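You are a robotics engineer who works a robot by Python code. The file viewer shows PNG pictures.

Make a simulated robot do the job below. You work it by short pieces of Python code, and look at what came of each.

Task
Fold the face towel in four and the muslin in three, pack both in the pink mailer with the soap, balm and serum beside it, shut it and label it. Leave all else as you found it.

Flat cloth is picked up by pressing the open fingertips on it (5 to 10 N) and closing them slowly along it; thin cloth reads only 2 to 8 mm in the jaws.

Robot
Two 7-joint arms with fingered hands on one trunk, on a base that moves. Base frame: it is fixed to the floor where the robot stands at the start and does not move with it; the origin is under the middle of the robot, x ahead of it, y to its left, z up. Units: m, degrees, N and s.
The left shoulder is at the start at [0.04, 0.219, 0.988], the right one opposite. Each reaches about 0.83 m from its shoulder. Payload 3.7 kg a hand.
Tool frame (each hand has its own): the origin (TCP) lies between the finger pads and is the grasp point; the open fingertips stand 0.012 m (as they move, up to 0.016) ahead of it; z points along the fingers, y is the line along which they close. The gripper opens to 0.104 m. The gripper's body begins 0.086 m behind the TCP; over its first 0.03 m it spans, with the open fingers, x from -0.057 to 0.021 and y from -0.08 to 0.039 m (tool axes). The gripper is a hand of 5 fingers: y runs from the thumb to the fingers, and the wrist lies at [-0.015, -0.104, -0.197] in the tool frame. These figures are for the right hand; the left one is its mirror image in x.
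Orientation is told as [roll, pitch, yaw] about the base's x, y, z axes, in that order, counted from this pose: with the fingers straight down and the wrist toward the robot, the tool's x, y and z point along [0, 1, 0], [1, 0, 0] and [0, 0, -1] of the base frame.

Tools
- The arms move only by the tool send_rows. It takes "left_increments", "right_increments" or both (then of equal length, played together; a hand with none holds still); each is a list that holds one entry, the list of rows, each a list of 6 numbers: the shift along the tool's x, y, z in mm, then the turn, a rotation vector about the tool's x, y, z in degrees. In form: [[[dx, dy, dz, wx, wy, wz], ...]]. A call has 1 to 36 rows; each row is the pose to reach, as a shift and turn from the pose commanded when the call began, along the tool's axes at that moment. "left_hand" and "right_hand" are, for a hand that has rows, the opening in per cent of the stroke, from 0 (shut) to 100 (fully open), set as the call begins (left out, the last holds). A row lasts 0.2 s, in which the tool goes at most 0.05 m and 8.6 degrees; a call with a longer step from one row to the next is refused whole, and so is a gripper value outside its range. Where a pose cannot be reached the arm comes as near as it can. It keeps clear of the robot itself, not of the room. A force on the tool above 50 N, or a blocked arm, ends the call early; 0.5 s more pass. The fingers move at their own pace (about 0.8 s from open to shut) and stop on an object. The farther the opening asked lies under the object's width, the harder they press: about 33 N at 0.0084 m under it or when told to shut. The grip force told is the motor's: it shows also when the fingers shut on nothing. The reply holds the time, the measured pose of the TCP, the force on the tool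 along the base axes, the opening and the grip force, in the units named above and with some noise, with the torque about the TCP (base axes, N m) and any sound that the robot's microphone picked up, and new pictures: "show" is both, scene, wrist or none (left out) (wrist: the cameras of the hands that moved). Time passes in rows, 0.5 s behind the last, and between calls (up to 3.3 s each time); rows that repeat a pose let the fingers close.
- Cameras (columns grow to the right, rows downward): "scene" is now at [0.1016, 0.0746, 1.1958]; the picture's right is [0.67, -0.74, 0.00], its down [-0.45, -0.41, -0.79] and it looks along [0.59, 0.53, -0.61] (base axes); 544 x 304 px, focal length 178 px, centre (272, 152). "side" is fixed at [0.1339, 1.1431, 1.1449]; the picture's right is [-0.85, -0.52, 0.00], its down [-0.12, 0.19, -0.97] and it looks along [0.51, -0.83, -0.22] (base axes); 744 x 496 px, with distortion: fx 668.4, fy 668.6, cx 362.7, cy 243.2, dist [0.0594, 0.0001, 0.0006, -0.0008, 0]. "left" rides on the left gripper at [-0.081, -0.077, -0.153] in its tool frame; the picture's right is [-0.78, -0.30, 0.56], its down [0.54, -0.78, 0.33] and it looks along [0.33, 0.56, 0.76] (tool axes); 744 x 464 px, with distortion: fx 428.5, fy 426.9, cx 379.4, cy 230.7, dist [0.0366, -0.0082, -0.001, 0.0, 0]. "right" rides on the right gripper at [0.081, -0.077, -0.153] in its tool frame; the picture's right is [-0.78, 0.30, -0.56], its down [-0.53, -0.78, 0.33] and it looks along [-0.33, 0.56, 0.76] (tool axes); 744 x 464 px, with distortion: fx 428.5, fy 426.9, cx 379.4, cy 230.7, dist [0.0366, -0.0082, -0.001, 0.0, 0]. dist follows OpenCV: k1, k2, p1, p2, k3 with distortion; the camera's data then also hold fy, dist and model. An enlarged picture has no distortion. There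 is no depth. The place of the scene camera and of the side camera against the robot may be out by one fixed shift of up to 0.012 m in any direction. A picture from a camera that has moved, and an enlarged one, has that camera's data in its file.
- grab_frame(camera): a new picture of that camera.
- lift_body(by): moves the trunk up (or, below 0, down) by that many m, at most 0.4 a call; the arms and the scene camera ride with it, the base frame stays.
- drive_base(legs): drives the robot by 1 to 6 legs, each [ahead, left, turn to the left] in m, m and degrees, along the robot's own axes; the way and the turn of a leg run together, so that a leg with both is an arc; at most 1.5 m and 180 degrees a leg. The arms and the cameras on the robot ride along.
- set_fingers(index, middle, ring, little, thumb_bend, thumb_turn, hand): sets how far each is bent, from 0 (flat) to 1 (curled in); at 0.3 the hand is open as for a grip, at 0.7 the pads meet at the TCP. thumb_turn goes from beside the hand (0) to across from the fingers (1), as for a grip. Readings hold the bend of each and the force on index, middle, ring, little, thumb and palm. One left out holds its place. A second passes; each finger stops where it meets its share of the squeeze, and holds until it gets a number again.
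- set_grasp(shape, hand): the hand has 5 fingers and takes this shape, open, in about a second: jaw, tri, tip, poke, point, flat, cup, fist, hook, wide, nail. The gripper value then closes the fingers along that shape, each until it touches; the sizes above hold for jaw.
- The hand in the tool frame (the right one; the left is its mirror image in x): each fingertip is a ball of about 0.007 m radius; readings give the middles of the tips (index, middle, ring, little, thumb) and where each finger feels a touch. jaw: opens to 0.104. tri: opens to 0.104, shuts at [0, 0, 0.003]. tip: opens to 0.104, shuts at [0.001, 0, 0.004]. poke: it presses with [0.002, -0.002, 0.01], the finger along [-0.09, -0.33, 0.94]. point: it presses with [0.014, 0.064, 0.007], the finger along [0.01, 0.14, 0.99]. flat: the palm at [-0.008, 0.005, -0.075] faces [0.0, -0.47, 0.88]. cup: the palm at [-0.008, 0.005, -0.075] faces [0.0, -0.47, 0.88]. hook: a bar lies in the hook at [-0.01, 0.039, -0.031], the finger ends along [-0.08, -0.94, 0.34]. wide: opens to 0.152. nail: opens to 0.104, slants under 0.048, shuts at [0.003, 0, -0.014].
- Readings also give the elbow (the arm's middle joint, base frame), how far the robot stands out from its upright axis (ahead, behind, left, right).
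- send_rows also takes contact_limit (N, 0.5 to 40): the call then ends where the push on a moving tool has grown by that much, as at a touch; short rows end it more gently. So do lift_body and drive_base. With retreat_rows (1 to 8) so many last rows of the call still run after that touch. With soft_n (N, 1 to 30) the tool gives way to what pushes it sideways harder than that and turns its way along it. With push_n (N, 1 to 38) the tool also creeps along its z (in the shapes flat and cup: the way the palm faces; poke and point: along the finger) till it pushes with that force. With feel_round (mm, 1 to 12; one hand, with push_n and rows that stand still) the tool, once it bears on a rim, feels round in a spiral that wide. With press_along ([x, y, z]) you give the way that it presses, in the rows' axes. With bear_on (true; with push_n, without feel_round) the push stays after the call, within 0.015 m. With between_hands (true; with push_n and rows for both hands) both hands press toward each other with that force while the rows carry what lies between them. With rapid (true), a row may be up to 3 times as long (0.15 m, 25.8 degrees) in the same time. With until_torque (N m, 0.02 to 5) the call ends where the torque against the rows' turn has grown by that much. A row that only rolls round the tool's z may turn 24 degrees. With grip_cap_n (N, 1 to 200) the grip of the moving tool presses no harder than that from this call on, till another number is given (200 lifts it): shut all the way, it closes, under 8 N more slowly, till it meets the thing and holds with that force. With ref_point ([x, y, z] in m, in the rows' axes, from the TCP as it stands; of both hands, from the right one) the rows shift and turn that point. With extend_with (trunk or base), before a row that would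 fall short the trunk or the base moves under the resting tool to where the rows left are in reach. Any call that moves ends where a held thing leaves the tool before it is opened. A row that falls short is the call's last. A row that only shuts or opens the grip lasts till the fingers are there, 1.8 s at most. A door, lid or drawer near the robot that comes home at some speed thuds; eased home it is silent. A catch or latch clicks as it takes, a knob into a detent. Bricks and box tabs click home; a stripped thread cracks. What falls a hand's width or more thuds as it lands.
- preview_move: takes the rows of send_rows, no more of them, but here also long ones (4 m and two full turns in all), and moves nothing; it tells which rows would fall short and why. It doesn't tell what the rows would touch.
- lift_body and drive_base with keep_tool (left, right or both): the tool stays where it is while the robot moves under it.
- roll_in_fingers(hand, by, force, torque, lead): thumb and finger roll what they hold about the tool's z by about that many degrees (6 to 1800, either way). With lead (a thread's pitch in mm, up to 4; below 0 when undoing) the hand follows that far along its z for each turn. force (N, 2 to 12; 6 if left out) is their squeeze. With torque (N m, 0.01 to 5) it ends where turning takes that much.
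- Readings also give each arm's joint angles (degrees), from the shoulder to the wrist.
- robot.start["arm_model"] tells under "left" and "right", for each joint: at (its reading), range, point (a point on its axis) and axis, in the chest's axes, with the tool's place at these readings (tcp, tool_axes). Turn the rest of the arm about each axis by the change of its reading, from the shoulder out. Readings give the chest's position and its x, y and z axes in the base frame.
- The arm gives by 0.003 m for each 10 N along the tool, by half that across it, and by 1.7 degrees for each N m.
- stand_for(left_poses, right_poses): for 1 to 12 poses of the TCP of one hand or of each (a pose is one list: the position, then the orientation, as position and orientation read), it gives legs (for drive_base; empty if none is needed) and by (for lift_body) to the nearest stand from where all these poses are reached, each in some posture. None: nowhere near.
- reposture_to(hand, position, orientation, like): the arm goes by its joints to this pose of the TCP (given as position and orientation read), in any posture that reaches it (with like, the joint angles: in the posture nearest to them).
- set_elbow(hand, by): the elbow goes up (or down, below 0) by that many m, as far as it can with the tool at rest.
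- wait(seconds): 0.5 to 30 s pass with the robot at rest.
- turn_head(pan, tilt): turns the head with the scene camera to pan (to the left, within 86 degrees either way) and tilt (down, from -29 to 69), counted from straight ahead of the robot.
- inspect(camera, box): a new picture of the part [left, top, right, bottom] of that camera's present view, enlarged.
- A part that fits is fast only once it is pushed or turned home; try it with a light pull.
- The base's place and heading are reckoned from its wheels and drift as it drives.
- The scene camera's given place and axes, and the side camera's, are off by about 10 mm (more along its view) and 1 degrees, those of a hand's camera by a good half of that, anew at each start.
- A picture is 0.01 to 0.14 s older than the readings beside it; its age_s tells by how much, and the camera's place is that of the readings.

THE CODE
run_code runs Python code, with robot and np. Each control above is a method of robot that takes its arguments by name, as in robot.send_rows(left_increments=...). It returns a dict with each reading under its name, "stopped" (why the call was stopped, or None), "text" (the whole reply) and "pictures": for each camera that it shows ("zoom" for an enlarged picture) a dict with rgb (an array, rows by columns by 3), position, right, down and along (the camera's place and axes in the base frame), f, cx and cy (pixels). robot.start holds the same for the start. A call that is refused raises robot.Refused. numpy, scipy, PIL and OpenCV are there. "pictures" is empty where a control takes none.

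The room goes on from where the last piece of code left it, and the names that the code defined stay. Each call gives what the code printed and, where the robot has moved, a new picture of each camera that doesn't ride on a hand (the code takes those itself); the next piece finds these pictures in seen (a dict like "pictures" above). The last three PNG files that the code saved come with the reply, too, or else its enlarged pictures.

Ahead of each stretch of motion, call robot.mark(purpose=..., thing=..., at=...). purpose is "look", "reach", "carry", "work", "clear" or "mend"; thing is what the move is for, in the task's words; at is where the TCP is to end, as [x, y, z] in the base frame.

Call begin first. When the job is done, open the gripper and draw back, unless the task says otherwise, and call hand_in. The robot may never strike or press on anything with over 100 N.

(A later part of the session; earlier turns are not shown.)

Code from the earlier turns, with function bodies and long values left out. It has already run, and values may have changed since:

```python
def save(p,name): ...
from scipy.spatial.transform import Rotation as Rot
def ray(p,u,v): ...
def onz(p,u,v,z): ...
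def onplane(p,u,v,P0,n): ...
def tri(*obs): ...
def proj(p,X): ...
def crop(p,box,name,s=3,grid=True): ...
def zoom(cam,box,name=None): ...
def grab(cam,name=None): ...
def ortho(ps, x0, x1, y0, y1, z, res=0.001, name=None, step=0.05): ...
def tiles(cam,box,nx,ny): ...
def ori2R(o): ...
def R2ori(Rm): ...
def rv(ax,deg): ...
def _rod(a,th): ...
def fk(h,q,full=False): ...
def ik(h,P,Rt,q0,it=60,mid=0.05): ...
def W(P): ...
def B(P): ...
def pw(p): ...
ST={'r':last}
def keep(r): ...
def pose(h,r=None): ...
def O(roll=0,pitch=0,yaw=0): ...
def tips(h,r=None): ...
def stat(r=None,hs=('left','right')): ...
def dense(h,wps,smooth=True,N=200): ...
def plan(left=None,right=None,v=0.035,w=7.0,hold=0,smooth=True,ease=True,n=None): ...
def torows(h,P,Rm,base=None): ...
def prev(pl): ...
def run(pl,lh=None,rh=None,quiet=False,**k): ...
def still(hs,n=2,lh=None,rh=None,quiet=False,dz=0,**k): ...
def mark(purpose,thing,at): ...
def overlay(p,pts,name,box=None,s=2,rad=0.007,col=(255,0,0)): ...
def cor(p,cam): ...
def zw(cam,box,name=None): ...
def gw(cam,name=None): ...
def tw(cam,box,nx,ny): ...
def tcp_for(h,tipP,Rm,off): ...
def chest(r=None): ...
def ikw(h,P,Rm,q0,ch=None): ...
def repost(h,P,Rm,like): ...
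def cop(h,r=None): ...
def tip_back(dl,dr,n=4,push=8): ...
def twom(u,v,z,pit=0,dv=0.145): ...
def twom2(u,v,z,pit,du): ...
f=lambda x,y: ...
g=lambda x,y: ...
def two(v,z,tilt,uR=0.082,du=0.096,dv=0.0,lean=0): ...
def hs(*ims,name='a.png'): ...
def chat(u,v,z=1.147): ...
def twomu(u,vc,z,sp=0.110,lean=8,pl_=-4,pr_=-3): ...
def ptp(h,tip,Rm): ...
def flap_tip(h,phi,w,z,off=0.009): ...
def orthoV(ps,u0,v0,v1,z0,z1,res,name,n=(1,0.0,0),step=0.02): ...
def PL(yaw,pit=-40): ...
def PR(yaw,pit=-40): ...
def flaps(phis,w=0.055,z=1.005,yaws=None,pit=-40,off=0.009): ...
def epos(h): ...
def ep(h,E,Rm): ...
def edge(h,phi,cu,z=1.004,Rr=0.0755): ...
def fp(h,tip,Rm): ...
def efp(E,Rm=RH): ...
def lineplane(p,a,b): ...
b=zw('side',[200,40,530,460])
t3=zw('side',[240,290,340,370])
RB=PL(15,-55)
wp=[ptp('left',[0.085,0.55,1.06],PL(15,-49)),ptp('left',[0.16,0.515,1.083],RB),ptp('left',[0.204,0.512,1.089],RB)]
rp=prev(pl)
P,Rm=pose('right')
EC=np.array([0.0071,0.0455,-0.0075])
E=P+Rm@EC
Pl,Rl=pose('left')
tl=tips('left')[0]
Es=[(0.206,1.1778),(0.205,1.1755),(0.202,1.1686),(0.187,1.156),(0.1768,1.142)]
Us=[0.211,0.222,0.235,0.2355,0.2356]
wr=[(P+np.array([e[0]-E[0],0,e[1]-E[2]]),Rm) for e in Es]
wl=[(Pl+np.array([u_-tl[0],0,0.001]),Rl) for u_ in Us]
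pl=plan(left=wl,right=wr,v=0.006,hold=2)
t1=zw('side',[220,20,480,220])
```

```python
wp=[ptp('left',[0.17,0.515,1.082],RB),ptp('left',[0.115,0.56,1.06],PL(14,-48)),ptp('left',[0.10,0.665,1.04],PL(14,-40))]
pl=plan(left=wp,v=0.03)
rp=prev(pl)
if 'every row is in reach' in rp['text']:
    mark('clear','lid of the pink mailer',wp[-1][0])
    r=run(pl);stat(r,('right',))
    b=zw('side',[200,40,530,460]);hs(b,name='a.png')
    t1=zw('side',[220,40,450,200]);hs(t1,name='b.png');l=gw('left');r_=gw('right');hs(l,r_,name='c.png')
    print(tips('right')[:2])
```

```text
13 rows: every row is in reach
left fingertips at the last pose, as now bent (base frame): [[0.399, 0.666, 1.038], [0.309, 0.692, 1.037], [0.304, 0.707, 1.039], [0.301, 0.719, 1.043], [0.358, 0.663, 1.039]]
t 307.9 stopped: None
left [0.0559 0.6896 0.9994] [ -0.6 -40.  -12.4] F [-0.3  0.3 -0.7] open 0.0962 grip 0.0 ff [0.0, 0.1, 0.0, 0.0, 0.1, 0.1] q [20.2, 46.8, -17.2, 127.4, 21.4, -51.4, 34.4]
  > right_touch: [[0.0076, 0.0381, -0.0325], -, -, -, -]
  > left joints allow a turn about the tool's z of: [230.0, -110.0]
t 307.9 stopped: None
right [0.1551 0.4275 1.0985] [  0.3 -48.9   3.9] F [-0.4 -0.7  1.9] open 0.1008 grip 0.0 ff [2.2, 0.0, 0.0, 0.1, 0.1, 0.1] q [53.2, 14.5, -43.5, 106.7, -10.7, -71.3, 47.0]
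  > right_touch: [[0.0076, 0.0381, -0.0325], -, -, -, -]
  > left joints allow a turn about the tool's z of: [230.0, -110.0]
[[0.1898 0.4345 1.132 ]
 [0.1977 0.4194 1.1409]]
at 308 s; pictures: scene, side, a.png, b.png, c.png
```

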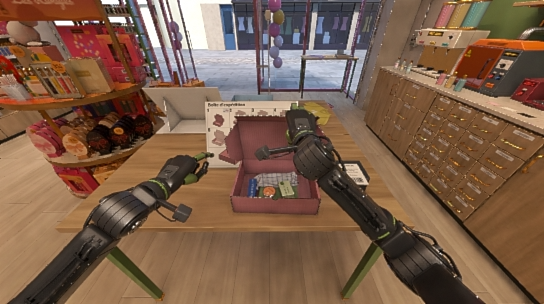

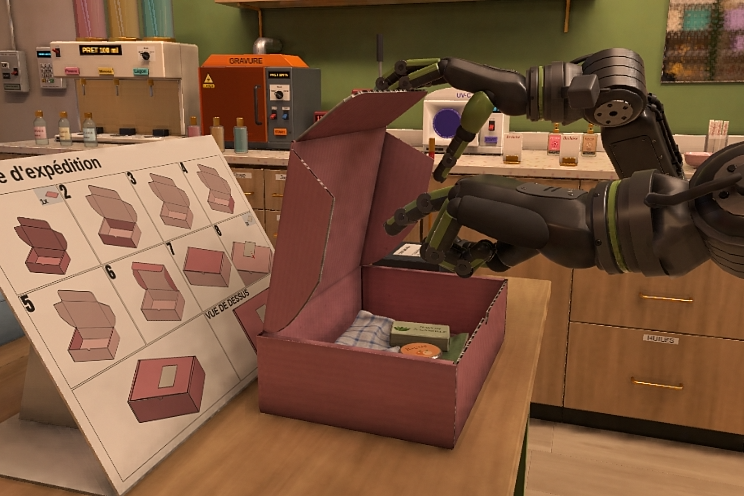

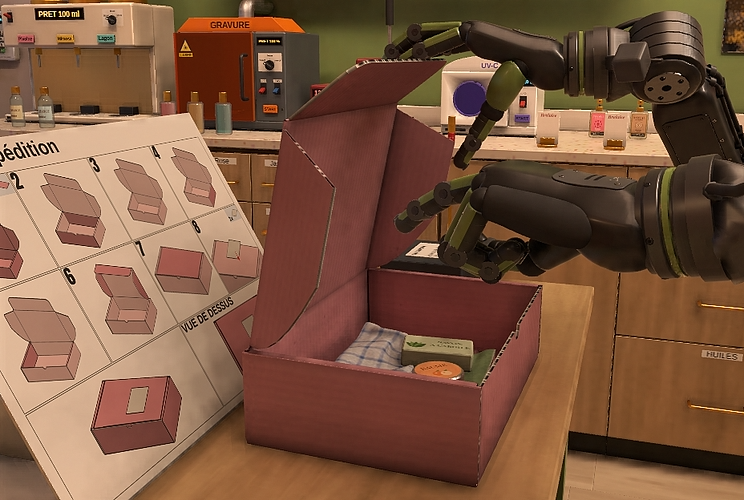

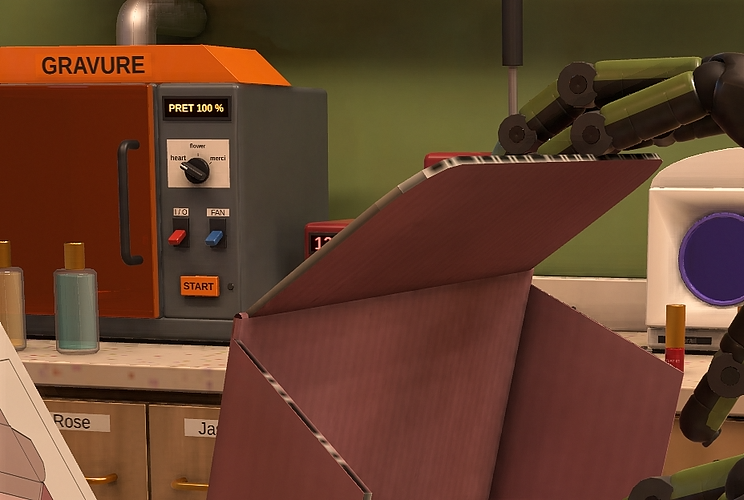

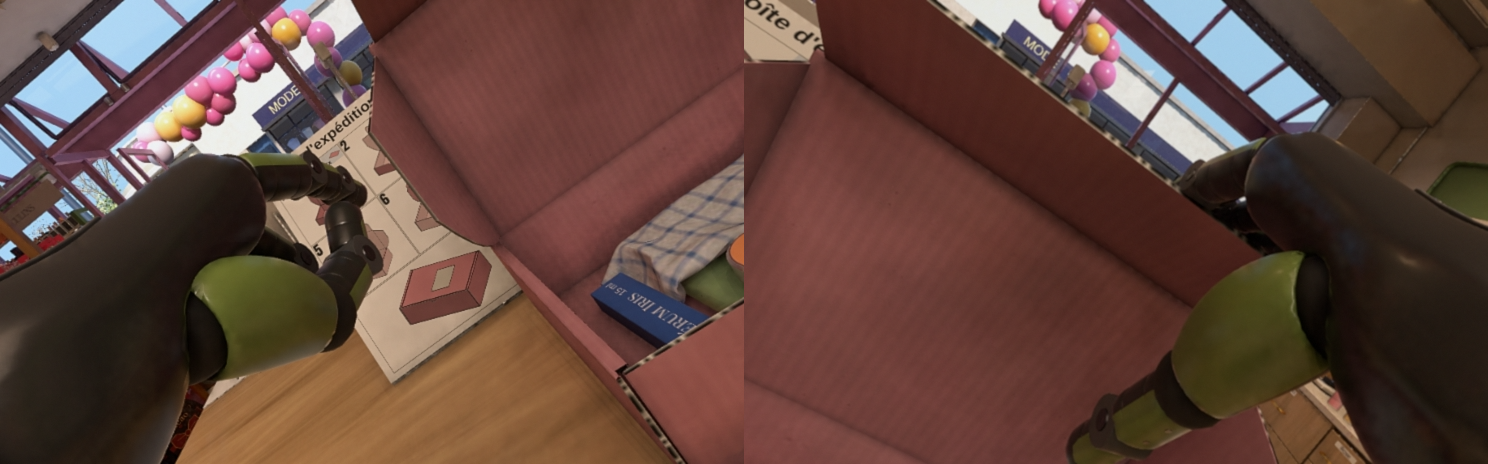

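```python
print('L hinge',tri((l,499,247),(b,247,349)),onz(l,499,247,0.906))
print('FL',tri((l,619,373),(b,482,388)),onz(l,619,373,0.905))
print('crease L',tri((l,374,42),(r_,77,53)),tri((l,374,42),(t1,242,315)))
print('crease R side',onplane(t1,531,270,[0,0.34,0],[0,1,0]),'L',onplane(t1,242,315,[0,0.612,0],[0,1,0]))
print('edge',onplane(t1,445,160,[0,0.595,0],[0,1,0]),onplane(t1,655,156,[0,0.36,0],[0,1,0]))
print('side: hinge L',onz(b,247,349,0.905),'FL',onz(b,482,388,0.905),'FR',onz(b,541,286,0.905),'hinge R',onz(b,367,269,0.905))
s=zw('scene',[200,90,380,230]);hs(s,name='a.png')
P,Rm=pose('right');print(P+Rm@np.array([0.0076,0.0381,-0.0325]), ST['r']['right_finger bends'] if 'right_finger bends' in ST['r'] else [k for k in ST['r']])
```

```text
L hinge (array([0.2538, 0.6092, 0.9006]), array([0.0019, 0.0019])) [0.2375 0.6111 0.906 ]
FL (array([0.0504, 0.6203, 0.9035]), array([0.0036, 0.0036])) [0.054  0.6194 0.905 ]
crease L (array([0.2189, 0.6002, 1.1025]), array([0.0018, 0.0018])) (array([0.2162, 0.6001, 1.099 ]), array([0.0016, 0.0016]))
crease R side [0.2065 0.34   1.0982] L [0.2108 0.612  1.0984]
edge [0.1526 0.595  1.1434] [0.1494 0.36   1.1445]
side: hinge L [0.2511 0.6153 0.905 ] FL [0.0462 0.6306 0.905 ] FR [0.0421 0.3361 0.905 ] hinge R [0.2442 0.3311 0.905 ]
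[0.1551 0.4349 1.1486] ['stopped', 'text', 'clock', 'left_position', 'left_orientation', 'left_contact_force', 'left_ft_torque', 'left_opening', 'left_gripper_force', 'left_shape', 'left_bend', 'left_finger forces', 'left_fingertips', 'left_joint angles', 'left_elbow', 'right_position', 'right_orientation', 'right_contact_force', 'right_ft_torque', 'right_opening', 'right_gripper_force', 'right_shape', 'right_bend', 'right_finger forces', 'right_fingertips', 'right_touch', 'right_joint angles', 'right_elbow', "left joints allow a turn about the tool's z of", 'trunk travel left (down, up)', 'robot x, y, heading', 'stands out', 'chest position', 'chest axes', 'head pan, tilt', 'pictures']
at 308 s; pictures: a.png
```

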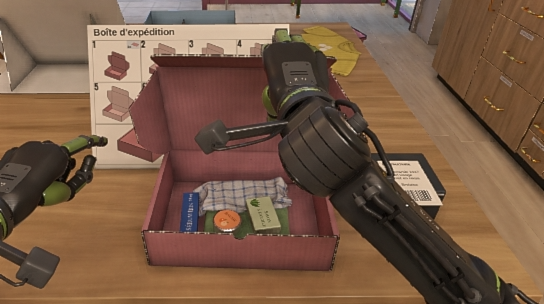

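```python
RB=PL(20,-62)
wp=[ptp('left',[0.115,0.56,1.05],PL(17,-52)),ptp('left',[0.16,0.508,1.066],RB),ptp('left',[0.207,0.503,1.069],RB)]
pl=plan(left=wp,v=0.03)
rp=prev(pl)
if 'every row is in reach' in rp['text']:
    mark('mend','lid of the pink mailer',wp[-1][0])
    r=run(pl,quiet=True)
    print(r['stopped'],r['left_finger forces'],r['right_finger forces'])
    if r['stopped'] is None and max(r['left_finger forces'])<2:
        P,Rm=pose('right');Pl,Rl=pose('left');tl=tips('left')[0]
        TI=np.array([0.006,0.059,0.003]);t0=P+Rm@TI;print(t0,tl)
        R2=Rot.from_euler('z',8,degrees=True).as_matrix()@Rm;R1=Rot.from_euler('z',3,degrees=True).as_matrix()@Rm
        wr=[(P,Rm),(P+np.array([-0.001,0,-0.001]),Rm),(np.array([0.1895,t0[1],1.122])-R1@TI,R1),(np.array([0.188,t0[1],1.105])-R2@TI,R2)]
        wl=[(Pl+np.array([u_-tl[0],0,0]),Rl) for u_ in (0.222,0.238,0.2385,0.2386)]
        pl=plan(left=wl,right=wr,v=0.006,hold=2)
        mark('work','front flap of the pink mailer',wr[-1][0])
        r=run(pl,contact_limit=12)
    t1=zw('side',[220,20,480,220]);hs(t1,name='b.png');l=gw('left');r_=gw('right');hs(l,r_,name='c.png')
    print(tips('right')[:2])
```

```text
12 rows: every row is in reach
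left fingertips at the last pose, as now bent (base frame): [[0.538, 0.529, 1.066], [0.458, 0.563, 1.031], [0.454, 0.579, 1.031], [0.451, 0.591, 1.034], [0.499, 0.53, 1.051]]
None [0.0, 0.1, 0.1, 0.1, 0.0, 0.0] [1.9, 0.0, 0.0, 0.1, 0.0, 0.1]
[0.1955 0.436  1.1411] [0.2053 0.5016 1.0669]
t 315.4 stopped: None
left [0.2158 0.526  1.011 ] [  1.2 -62.2 -19.9] F [-3.   0.   0.1] open 0.0 grip 0.1 ff [2.5, 0.0, 0.1, 0.0, 0.1, 0.0] q [36.7, 10.7, -28.6, 86.6, -8.7, -17.8, 32.3]
right [0.1483 0.4211 1.0663] [  0.8 -49.2  11.9] F [1.4 0.4 5.7] open 0.1012 grip 0.1 ff [5.2, 0.0, 0.0, 0.1, 0.1, 0.0] q [48.6, 21.7, -43.7, 109.4, -4.6, -59.8, 47.5]
  > left_mean force: [-2.86, -0.34, -0.46]
  > left_touch: [[-0.0109, 0.0692, 0.0045], -, -, -, -]
  > right_mean force: [1.12, 0.6, 5.56]
  > right_touch: [[0.0056, 0.0507, 0.007], -, -, -, -]
  > left joints allow a turn about the tool's z of: [310.0, -20.0]
  > right joints allow a turn about the tool's z of: [80.0, -250.0]
[[0.1851 0.434  1.1049]
 [0.1915 0.419  1.1089]]
at 315 s; pictures: scene, side, b.png, c.png
```

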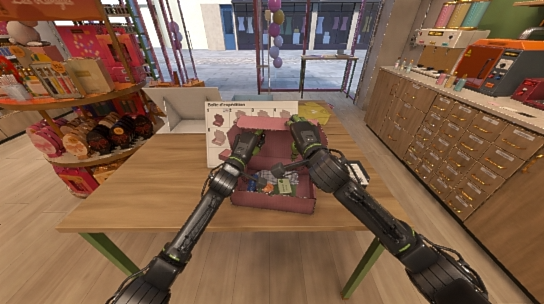

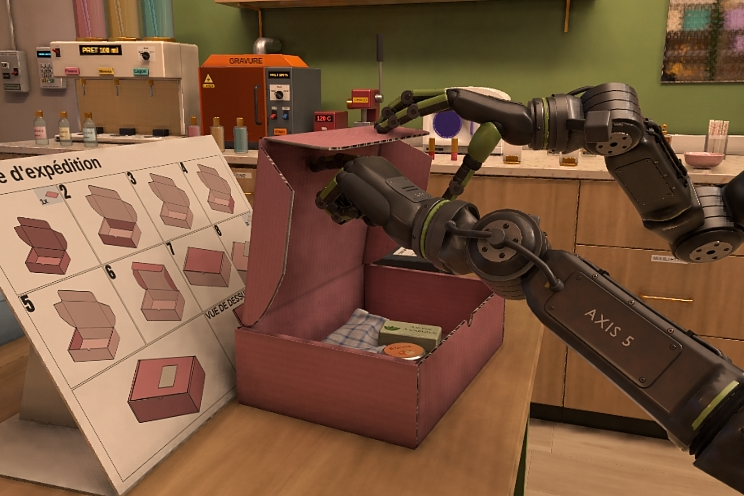

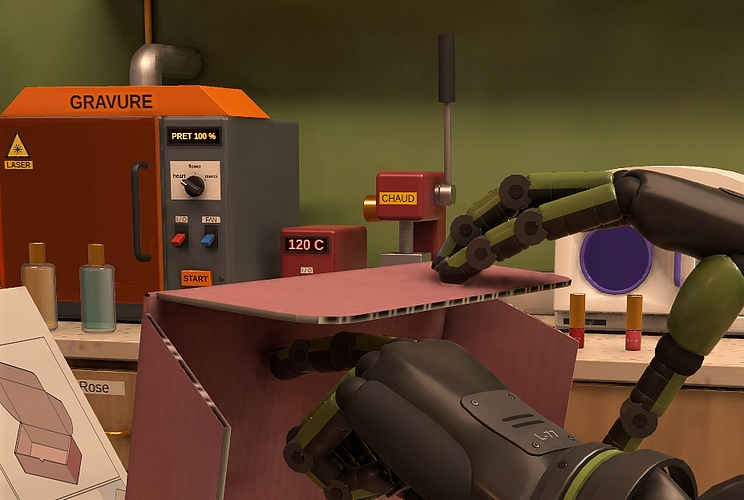

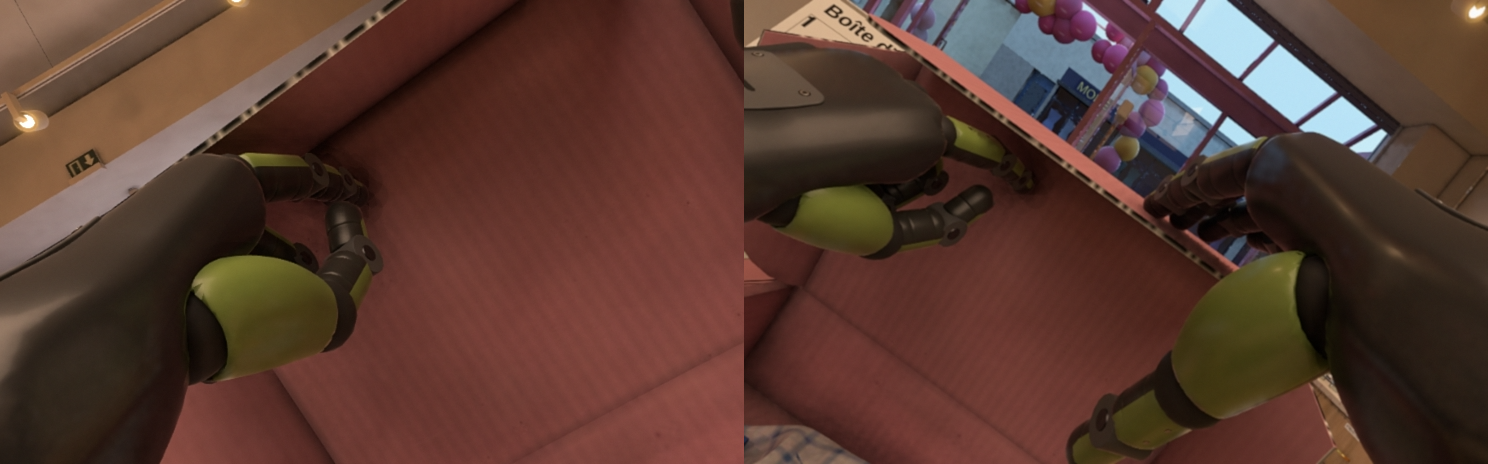

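```python
b=zw('side',[180,80,530,470]);hs(b,name='a.png')
s=zw('scene',[200,90,380,230]);hs(s,name='b.png')
print('hinge L',onz(r_,57,287,0.906))
```

```text
hinge L [0.2827 0.5953 0.906 ]
at 315 s; pictures: a.png, b.png
```

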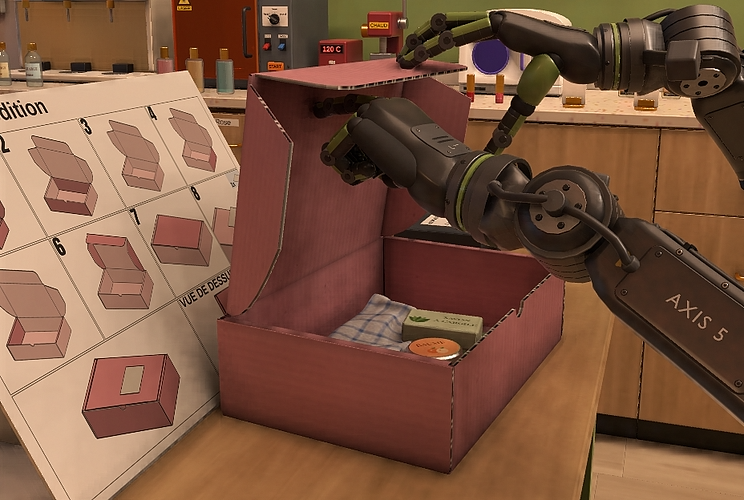

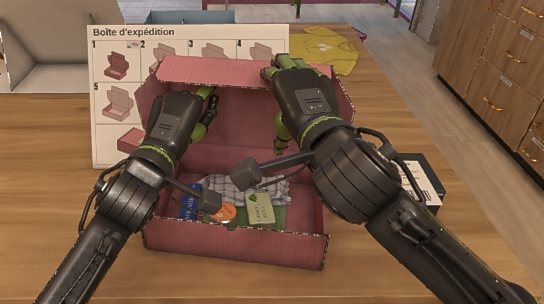

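```python
print('side: hinge L',onz(b,219,318,0.905),'FL',onz(b,453,366,0.905),'FR',onz(b,565,268,0.905),'hinge R',onz(b,385,238,0.905))
print('bottom BL',onz(b,223,413,0.82),'FL',onz(b,451,472,0.82),'FR',onz(b,560,341,0.82))
print('scene FLb',onz(s,146,248,0.82),'FRb',onz(s,322,270,0.82),'FLt',onz(s,141,220,0.905),'FRt',onz(s,329,238,0.905))
print('sign bottom',onz(b,105,499,0.82),onz(b,218,405,0.82),onz(s,93,169,0.82))
print('crease L',tri((b,252,76),(s,159,57)),'edge L',tri((b,335,88),(s,160,81)))
print(onplane(t1,152,296,[0,0.605,0],[0,1,0]),onplane(t1,325,320,[0,0.595,0],[0,1,0]),onplane(t1,568,283,[0,0.365,0],[0,1,0]))
print(tips('left')[0],tips('right')[0])
```

```text
side: hinge L [0.2821 0.6099 0.905 ] FL [0.0795 0.6409 0.905 ] FR [0.0385 0.3757 0.905 ] hinge R [0.2394 0.3264 0.905 ]
bottom BL [0.2845 0.6063 0.82  ] FL [0.081  0.6347 0.82  ] FR [0.0431 0.3498 0.82  ]
scene FLb [0.0881 0.629  0.82  ] FRb [0.0491 0.3338 0.82  ] FLt [0.0742 0.6228 0.905 ] FRt [0.0434 0.3353 0.905 ]
sign bottom [0.2953 0.7483 0.82  ] [0.296  0.5945 0.82  ] [0.2957 0.7868 0.82  ]
crease L (array([0.2494, 0.603 , 1.0998]), array([0.0015, 0.0015])) edge L (array([0.1861, 0.5917, 1.0903]), array([0.0002, 0.0002]))
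[0.2471 0.605  1.0992] [0.1798 0.595  1.0911] [0.1434 0.365  1.0921]
[0.2386 0.5023 1.0662] [0.1851 0.434  1.1049]
at 315 s; pictures: none, as the robot has not moved
```

```python
RB=pose('left')[1]
wp=[ptp('left',[0.205,0.507,1.056],RB),ptp('left',[0.125,0.545,1.035],PL(17,-52)),ptp('left',[0.11,0.675,1.04],PL(18,-40))]
pl=plan(left=wp,v=0.028)
rp=prev(pl)
if 'every row is in reach' in rp['text']:
    mark('clear','lid of the pink mailer',wp[-1][0])
    r=run(pl);stat(r,('right',))
    b=zw('side',[180,80,530,470]);hs(b,name='a.png')
    t1=zw('side',[220,60,450,220]);hs(t1,name='b.png');l=gw('left');r_=gw('right');hs(l,r_,name='c.png')
    print(tips('right')[:3])
```

```text
15 rows: every row is in reach
left fingertips at the last pose, as now bent (base frame): [[0.408, 0.678, 1.04], [0.321, 0.709, 1.039], [0.316, 0.725, 1.041], [0.314, 0.737, 1.045], [0.366, 0.677, 1.041]]
t 319.6 stopped: None
left [0.0673 0.7003 1.0021] [ -0.4 -39.6 -16.4] F [-0.7 -0.1  0.3] open 0.0962 grip 0.1 ff [0.0, 0.0, 0.0, 0.0, 0.0, 0.0] q [23.4, 52.1, -19.0, 122.7, 30.4, -44.7, 31.2]
  > right_touch: [[0.0055, 0.0496, 0.0082], -, -, -, -]
  > left joints allow a turn about the tool's z of: [30.0, -110.0]
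t 319.6 stopped: None
right [0.1467 0.4219 1.0639] [  0.8 -49.1  11.7] F [ 0.  -0.8  3.6] open 0.1012 grip 0.1 ff [4.3, 0.0, 0.1, 0.0, 0.0, 0.0] q [48.5, 21.7, -43.7, 109.4, -4.6, -60.0, 47.5]
  > right_touch: [[0.0055, 0.0496, 0.0082], -, -, -, -]
  > left joints allow a turn about the tool's z of: [30.0, -110.0]
[[0.1819 0.4356 1.101 ]
 [0.19   0.4197 1.1064]
 [0.1917 0.4033 1.1081]]
at 320 s; pictures: scene, side, a.png, b.png, c.png
```

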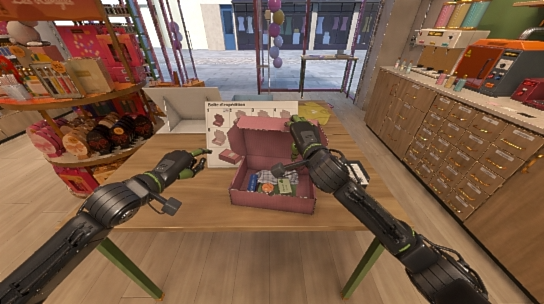

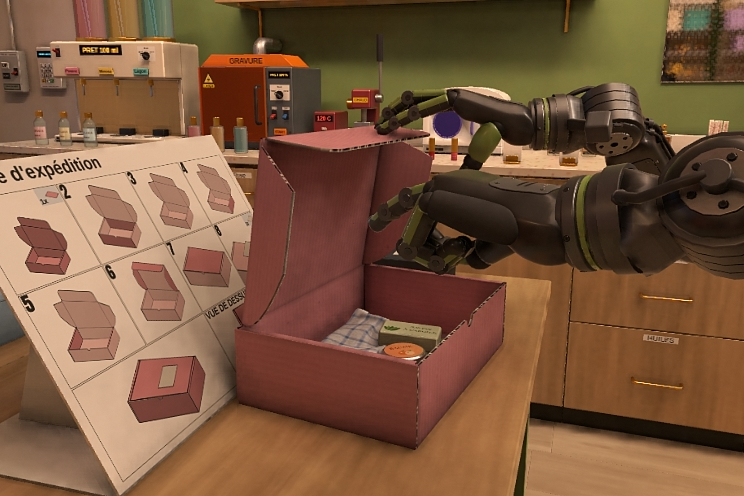

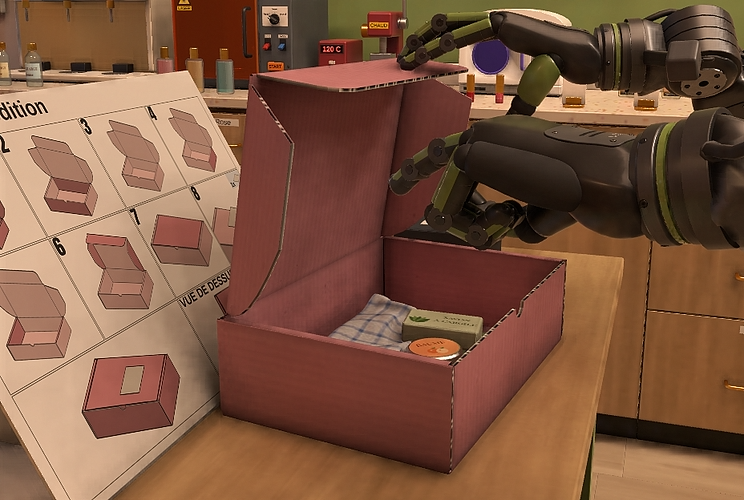

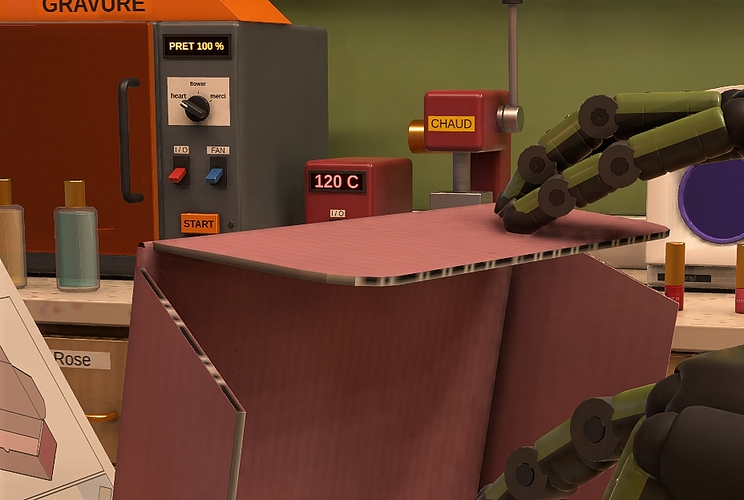

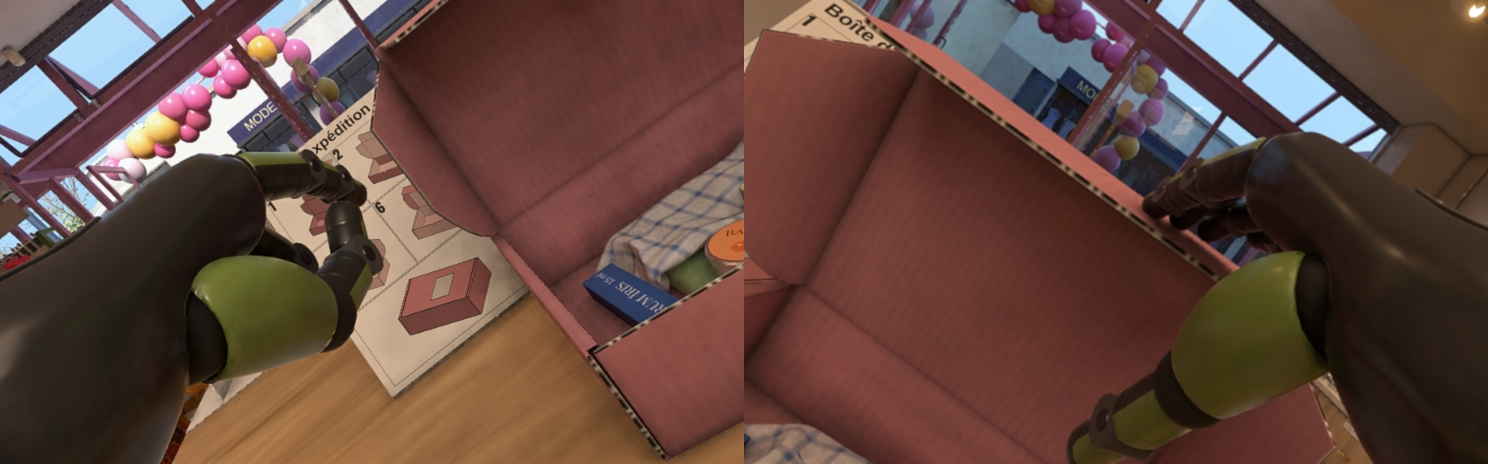

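```python
P,Rm=pose('right');t0=tips('right')[0];TI2=Rm.T@(t0-P)
e1=np.array([0.989,-0.146,0]);ez=np.array([0,0,1.])
def rz(a): return Rot.from_euler('z',a,degrees=True).as_matrix()
wr=[(t0+0.003*e1-0.014*ez-rz(-8)@Rm@TI2,rz(-8)@Rm),(t0+0.010*e1-0.033*ez-rz(-15)@Rm@TI2,rz(-15)@Rm)]
pl=plan(right=wr,v=0.005,w=2,hold=3)
rp=prev(pl)
if 'every row is in reach' in rp['text']:
    mark('work','front flap of the pink mailer',wr[-1][0])
    r=run(pl,contact_limit=8)
    b=zw('side',[180,80,530,470]);hs(b,name='a.png')
    t1=zw('side',[220,80,450,240]);hs(t1,name='b.png');l=gw('left');r_=gw('right');hs(l,r_,name='c.png')
    print(tips('right')[:3])
```

```text
15 rows: every row is in reach
right fingertips at the last pose, as now bent (base frame): [[0.54, 0.459, 1.065], [0.547, 0.443, 1.07], [0.547, 0.427, 1.072], [0.534, 0.409, 1.084], [0.466, 0.442, 0.981]]
t 323.1 stopped: None
right [0.1536 0.428  1.031 ] [  0.5 -49.6  -3. ] F [-1.2  0.8  3.2] open 0.1001 grip 0.0 ff [1.6, 1.1, 0.0, 0.1, 0.0, 0.0] q [44.9, 11.0, -46.9, 102.9, -27.0, -70.4, 54.7]
  > left_mean force: [0.27, 0.06, 0.26]
  > right_mean force: [-1.02, 0.26, 3.61]
  > right_touch: [[0.0047, 0.0493, 0.0093], [-0.0148, 0.0607, 0.0115], -, -, -]
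  > right joints allow a turn about the tool's z of: [60.0, -260.0]
[[0.1901 0.4319 1.0662]
 [0.1935 0.4152 1.0719]
 [0.1919 0.3986 1.0756]]
at 323 s; pictures: scene, side, a.png, b.png, c.png
```

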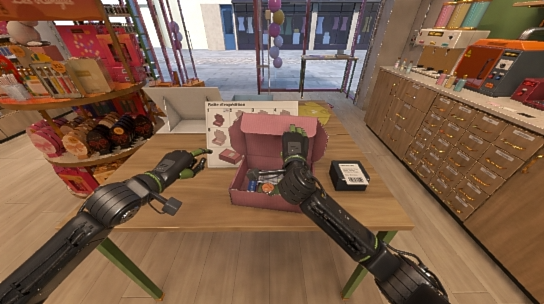

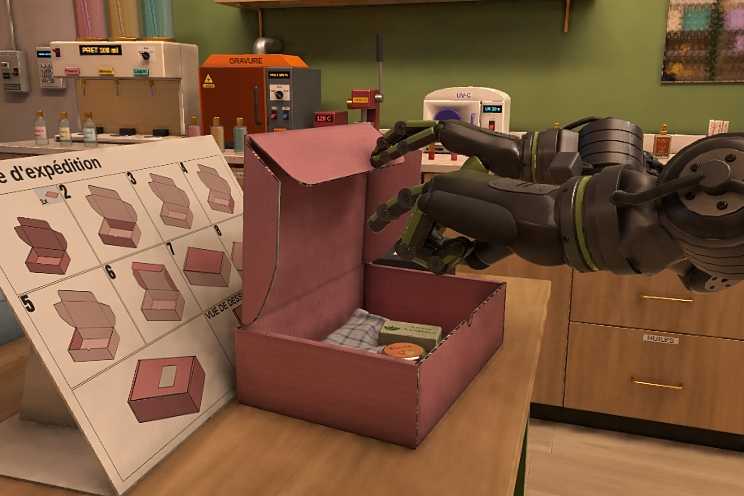

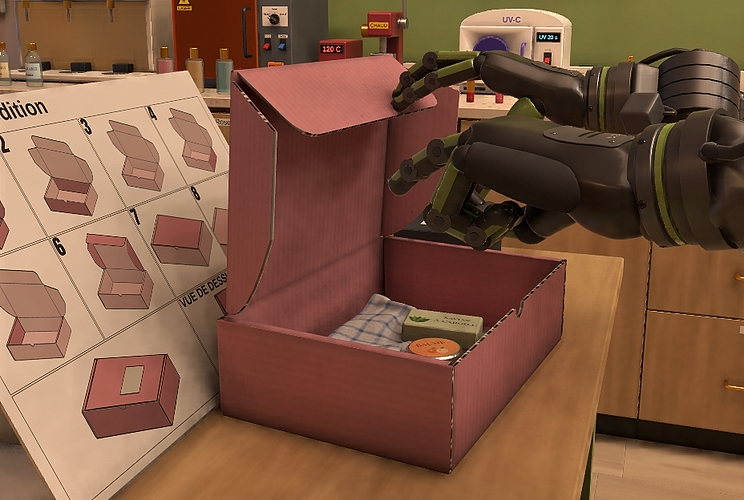

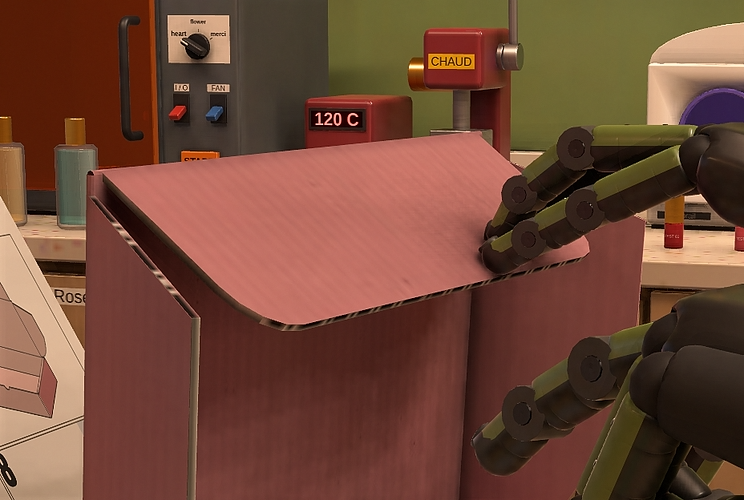

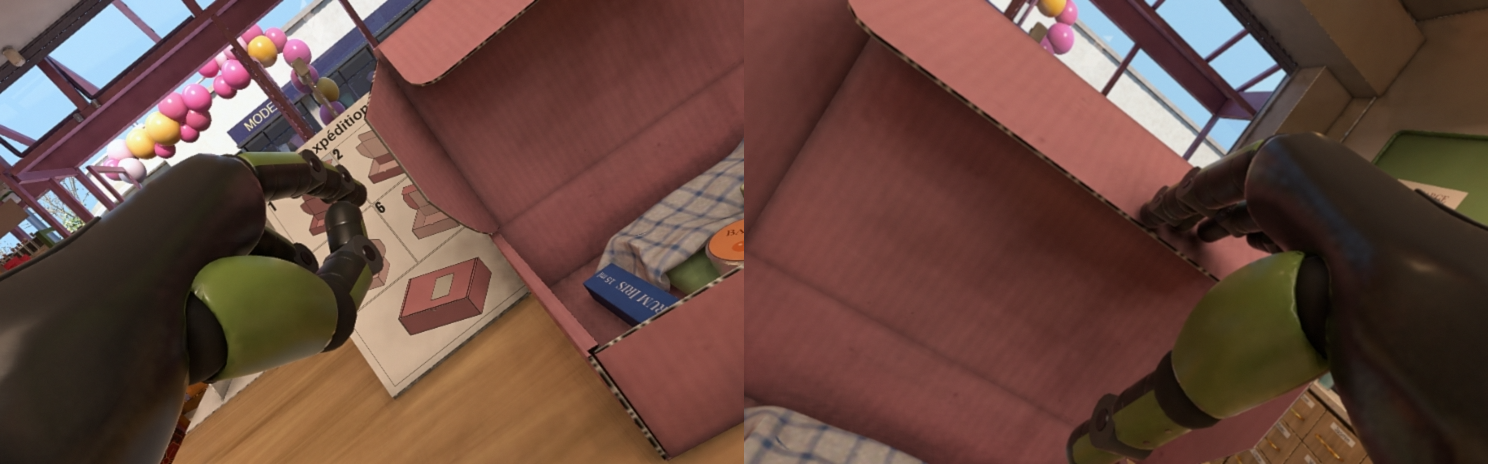

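```python
BF=dict(Hc=np.array([0.2635,0.4665,0]),a=-8.4)
def BX(x1,x2,z): return BF['Hc']+rz(BF['a'])@np.array([x1,x2,0])+np.array([0,0,z])
def XB(P): 
    d=(np.array(P)-BF['Hc']); return d@rz(BF['a'])
def RB_(h,yaw,pit,roll=0): return rz(BF['a'])@O(roll,pit,yaw if h=='right' else -yaw)
P,Rm=pose('right');TI=np.array([0.006,0.059,0.003]);t0=P+Rm@TI;x=XB(t0);print(x)
ER=np.array([0.0056,0.040,-0.025])
def erp(E,Rm): return (np.array(E)-Rm@ER,Rm)
R1=RB_('right',8,-50);R2=RB_('right',16,-50);R3=RB_('right',30,-52)
wr=[(BX(x[0]-0.006,x[1],1.105)-R1@TI,R1),(BX(x[0]-0.028,x[1]-0.015,1.14)-R2@TI,R2),erp(BX(-0.115,-0.155,1.145),R3)]
pl=plan(right=wr,v=0.022)
rp=prev(pl)
if 'every row is in reach' in rp['text']:
    mark('clear','front flap of the pink mailer',wr[-1][0])
    r=run(pl)
    b=zw('side',[180,80,530,470]);hs(b,name='a.png')
    s=zw('scene',[200,90,380,230]);hs(s,name='b.png');l=gw('left');r_=gw('right');hs(l,r_,name='c.png')
```

```text
[-0.0633 -0.0443  1.074 ]
12 rows: every row is in reach
right fingertips at the last pose, as now bent (base frame): [[0.524, 0.362, 1.131], [0.536, 0.351, 1.138], [0.544, 0.337, 1.142], [0.539, 0.315, 1.153], [0.467, 0.319, 1.047]]
t 326.8 stopped: None
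right [0.1275 0.3245 1.0967] [  0.2 -51.3  21.4] F [-1.  -0.6 -1.1] open 0.1035 grip 0.2 ff [0.1, 0.0, 0.1, 0.0, 0.0, 0.1] q [45.2, 42.8, -33.2, 115.7, 21.9, -43.4, 37.9]
  > right joints allow a turn about the tool's z of: [120.0, -30.0]
at 327 s; pictures: scene, side, a.png, b.png, c.png
```

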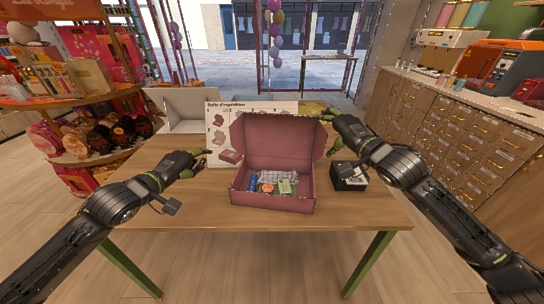

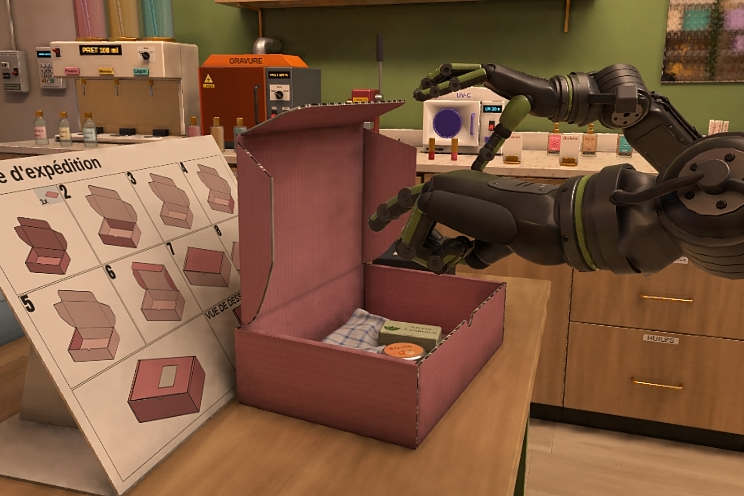

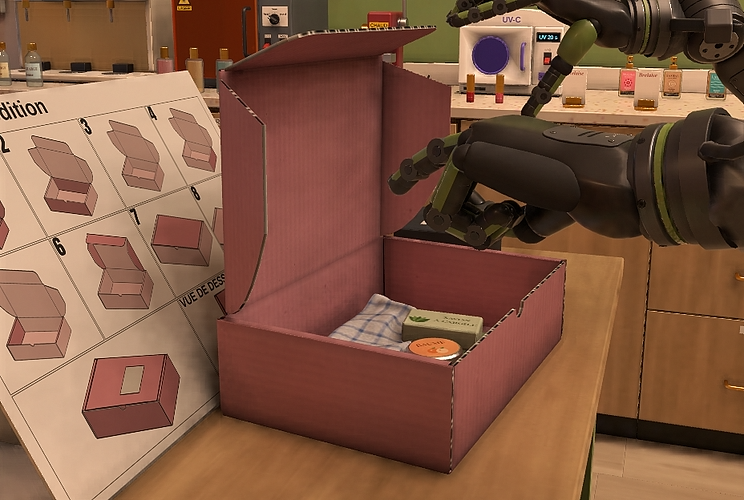

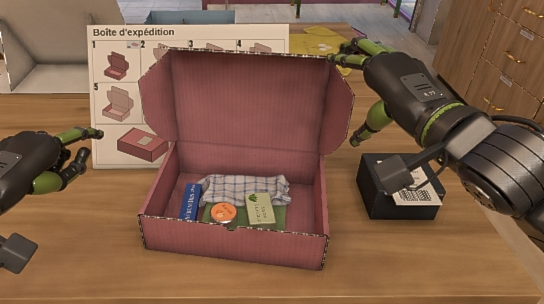

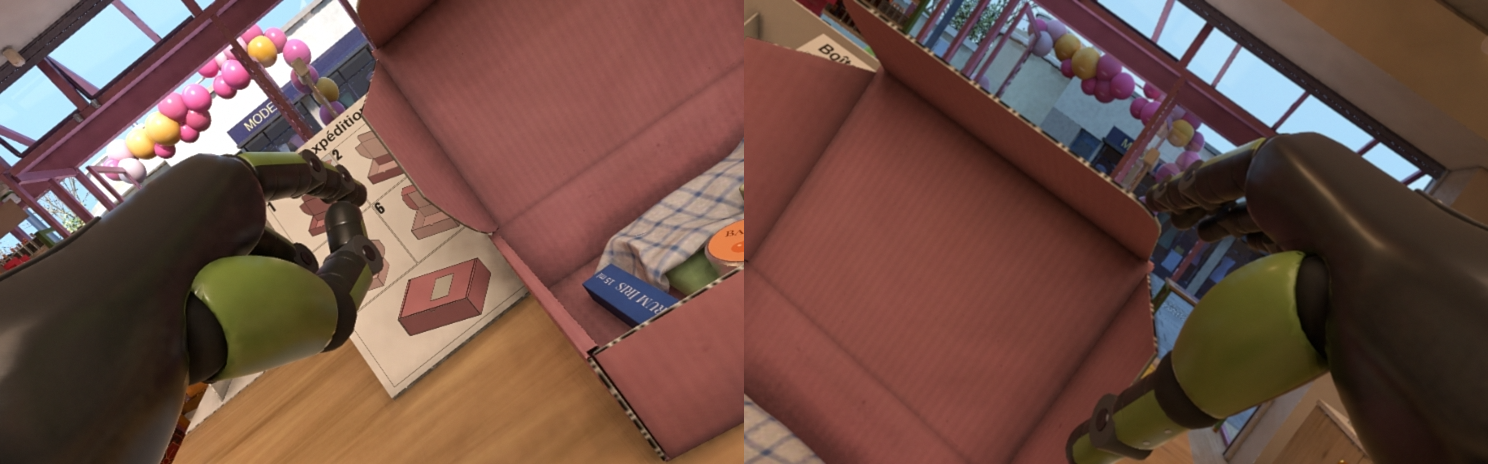

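```python
zr=zw('right',[330,130,530,400]);hs(zr,name='a.png')
zl=zw('left',[320,0,560,270]);hs(zl,name='b.png')
zs=zw('side',[220,90,440,260]);hs(zs,name='c.png')
for nm,o in dict(creaseL=((l,378,50),(r_,138,70),(b,222,72)),creaseR=((r_,406,262),(b,381,57),(s,330,58)),flapL=((l,364,100),(b,265,123),(s,139,76)),flapR=((r_,413,352),(b,451,86),(s,355,94)),hingeL=((l,495,234),(r_,6,268),(b,222,318)),
                 flapLlow=((l,423,196),(b,265,238))).items():
    X,e=tri(*o);print(nm,X,e,'box',XB(X))
```

```text
creaseL [0.2823 0.5885 1.1013] [0.0008 0.0007 0.0015] box [0.0008 0.1235 1.1013]
creaseR [0.2454 0.324  1.1024] [0.002  0.0028 0.0008] box [ 0.0029 -0.1436  1.1024]
flapL [0.225  0.6322 1.0743] [0.0036 0.0068 0.0049] box [-0.0622  0.1583  1.0743]
flapR [0.1779 0.2948 1.0717] [0.0006 0.0029 0.0026] box [-0.0596 -0.1824  1.0717]
hingeL [0.289  0.596  0.8994] [0.0026 0.0019 0.0012] box [0.0063 0.1319 0.8994]
flapLlow [0.2244 0.6382 0.9878] [0.004 0.004] box [-0.0638  0.1641  0.9878]
at 327 s; pictures: a.png, b.png, c.png
```

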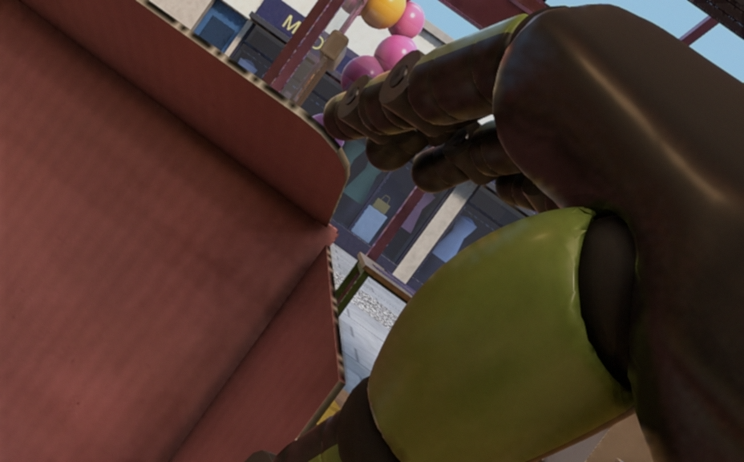

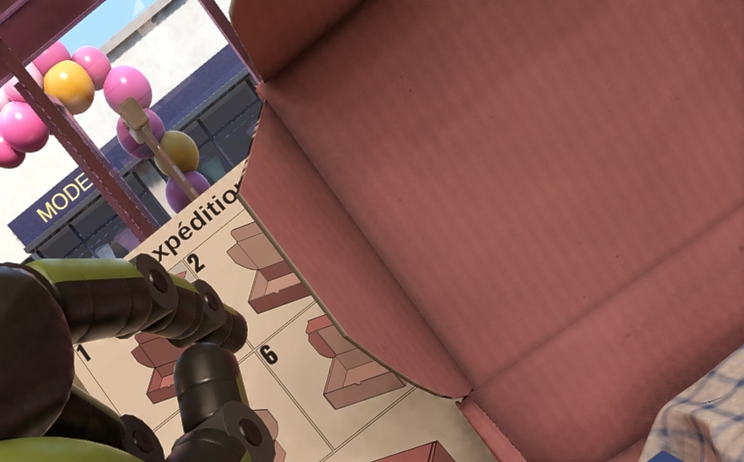

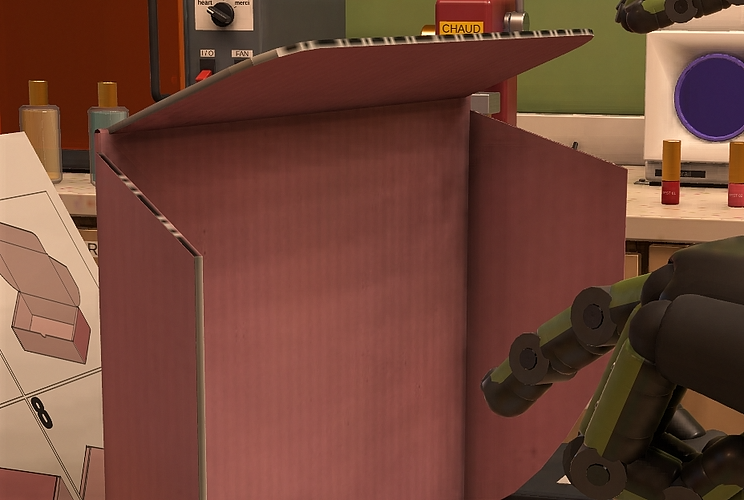

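```python
BF=dict(Hc=BX(0.004,-0.011,0),a=-8.2)
R3=RB_('right',35,-52);RL3=RB_('left',18,-40)
TH_=np.array([0,-0.060,0.002])
P_,_=erp(BX(-0.003,-0.112,1.104),R3);print('thumb',XB(P_+R3@TH_),'index',XB(P_+R3@TI))
off=-0.1385-XB(P_+R3@TH_)[1];x2r=-0.112+off;print(x2r)
wr=[erp(BX(-0.05,x2r-0.052,1.135),R3),erp(BX(-0.006,x2r-0.047,1.124),R3),erp(BX(-0.003,x2r-0.028,1.118),R3),erp(BX(-0.003,x2r,1.113),R3)]
wl=[ptp('left',BX(-0.10,0.195,1.04),RL3),ptp('left',BX(-0.049,0.188,1.04),RL3),ptp('left',BX(-0.046,0.166,1.04),RL3),ptp('left',BX(-0.046,0.136,1.04),RL3)]
pl=plan(left=wl,right=wr,v=0.014,hold=1)
rp=prev(pl)
if 'every row is in reach' in rp['text']:
    mark('work','side flaps of the pink mailer',wr[-1][0])
    r=run(pl)
    b=zw('side',[180,60,530,470]);hs(b,name='a.png')
    s=zw('scene',[200,80,380,230]);hs(s,name='b.png');l=gw('left');r_=gw('right');hs(l,r_,name='c.png')
    print(XB(tips('right')),XB(tips('left')[0]))
```

```text
thumb [-0.0328 -0.1397  1.0086] index [ 0.0244 -0.0923  1.1017]
-0.11080343584661102
22 rows: every row is in reach
left fingertips at the last pose, as now bent (base frame): [[0.549, 0.629, 1.036], [0.468, 0.675, 1.035], [0.466, 0.691, 1.037], [0.466, 0.703, 1.041], [0.508, 0.636, 1.036]]
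right fingertips at the last pose, as now bent (base frame): [[0.636, 0.405, 1.109], [0.647, 0.393, 1.109], [0.656, 0.379, 1.112], [0.653, 0.356, 1.122], [0.582, 0.355, 1.016]]
t 331.6 stopped: None
left [0.2035 0.6315 0.9953] [  0.  -40.  -26.2] F [1.  2.6 0.6] open 0.0962 grip 0.0 ff [2.1, 0.1, 0.1, 0.0, 0.0, 0.0] q [50.2, 36.0, -39.5, 88.3, 47.1, -32.9, 8.4]
right [0.2439 0.3394 1.0657] [ -0.3 -51.9  26.9] F [-0.4 -2.2  0.2] open 0.1036 grip 0.0 ff [0.4, 0.0, 0.1, 0.1, 2.0, 0.1] q [59.0, 34.4, -46.4, 82.3, 40.1, -20.7, 18.7]
  > left_touch: [[-0.0181, 0.0679, 0.0055], -, -, -, -]
  > right_touch: [[0.0135, 0.0245, -0.0681], -, -, -, [0.0034, -0.0576, 0.0046]]
  > left joints allow a turn about the tool's z of: [10.0, -200.0]
  > right joints allow a turn about the tool's z of: [190.0, -10.0]
[[ 0.0233 -0.091   1.1097]
 [ 0.0335 -0.1038  1.1098]
 [ 0.0413 -0.1184  1.1121]
 [ 0.0363 -0.1412  1.1229]
 [-0.0346 -0.1391  1.018 ]] [-0.0459  0.138   1.0354]
at 332 s; pictures: scene, side, a.png, b.png, c.png
```

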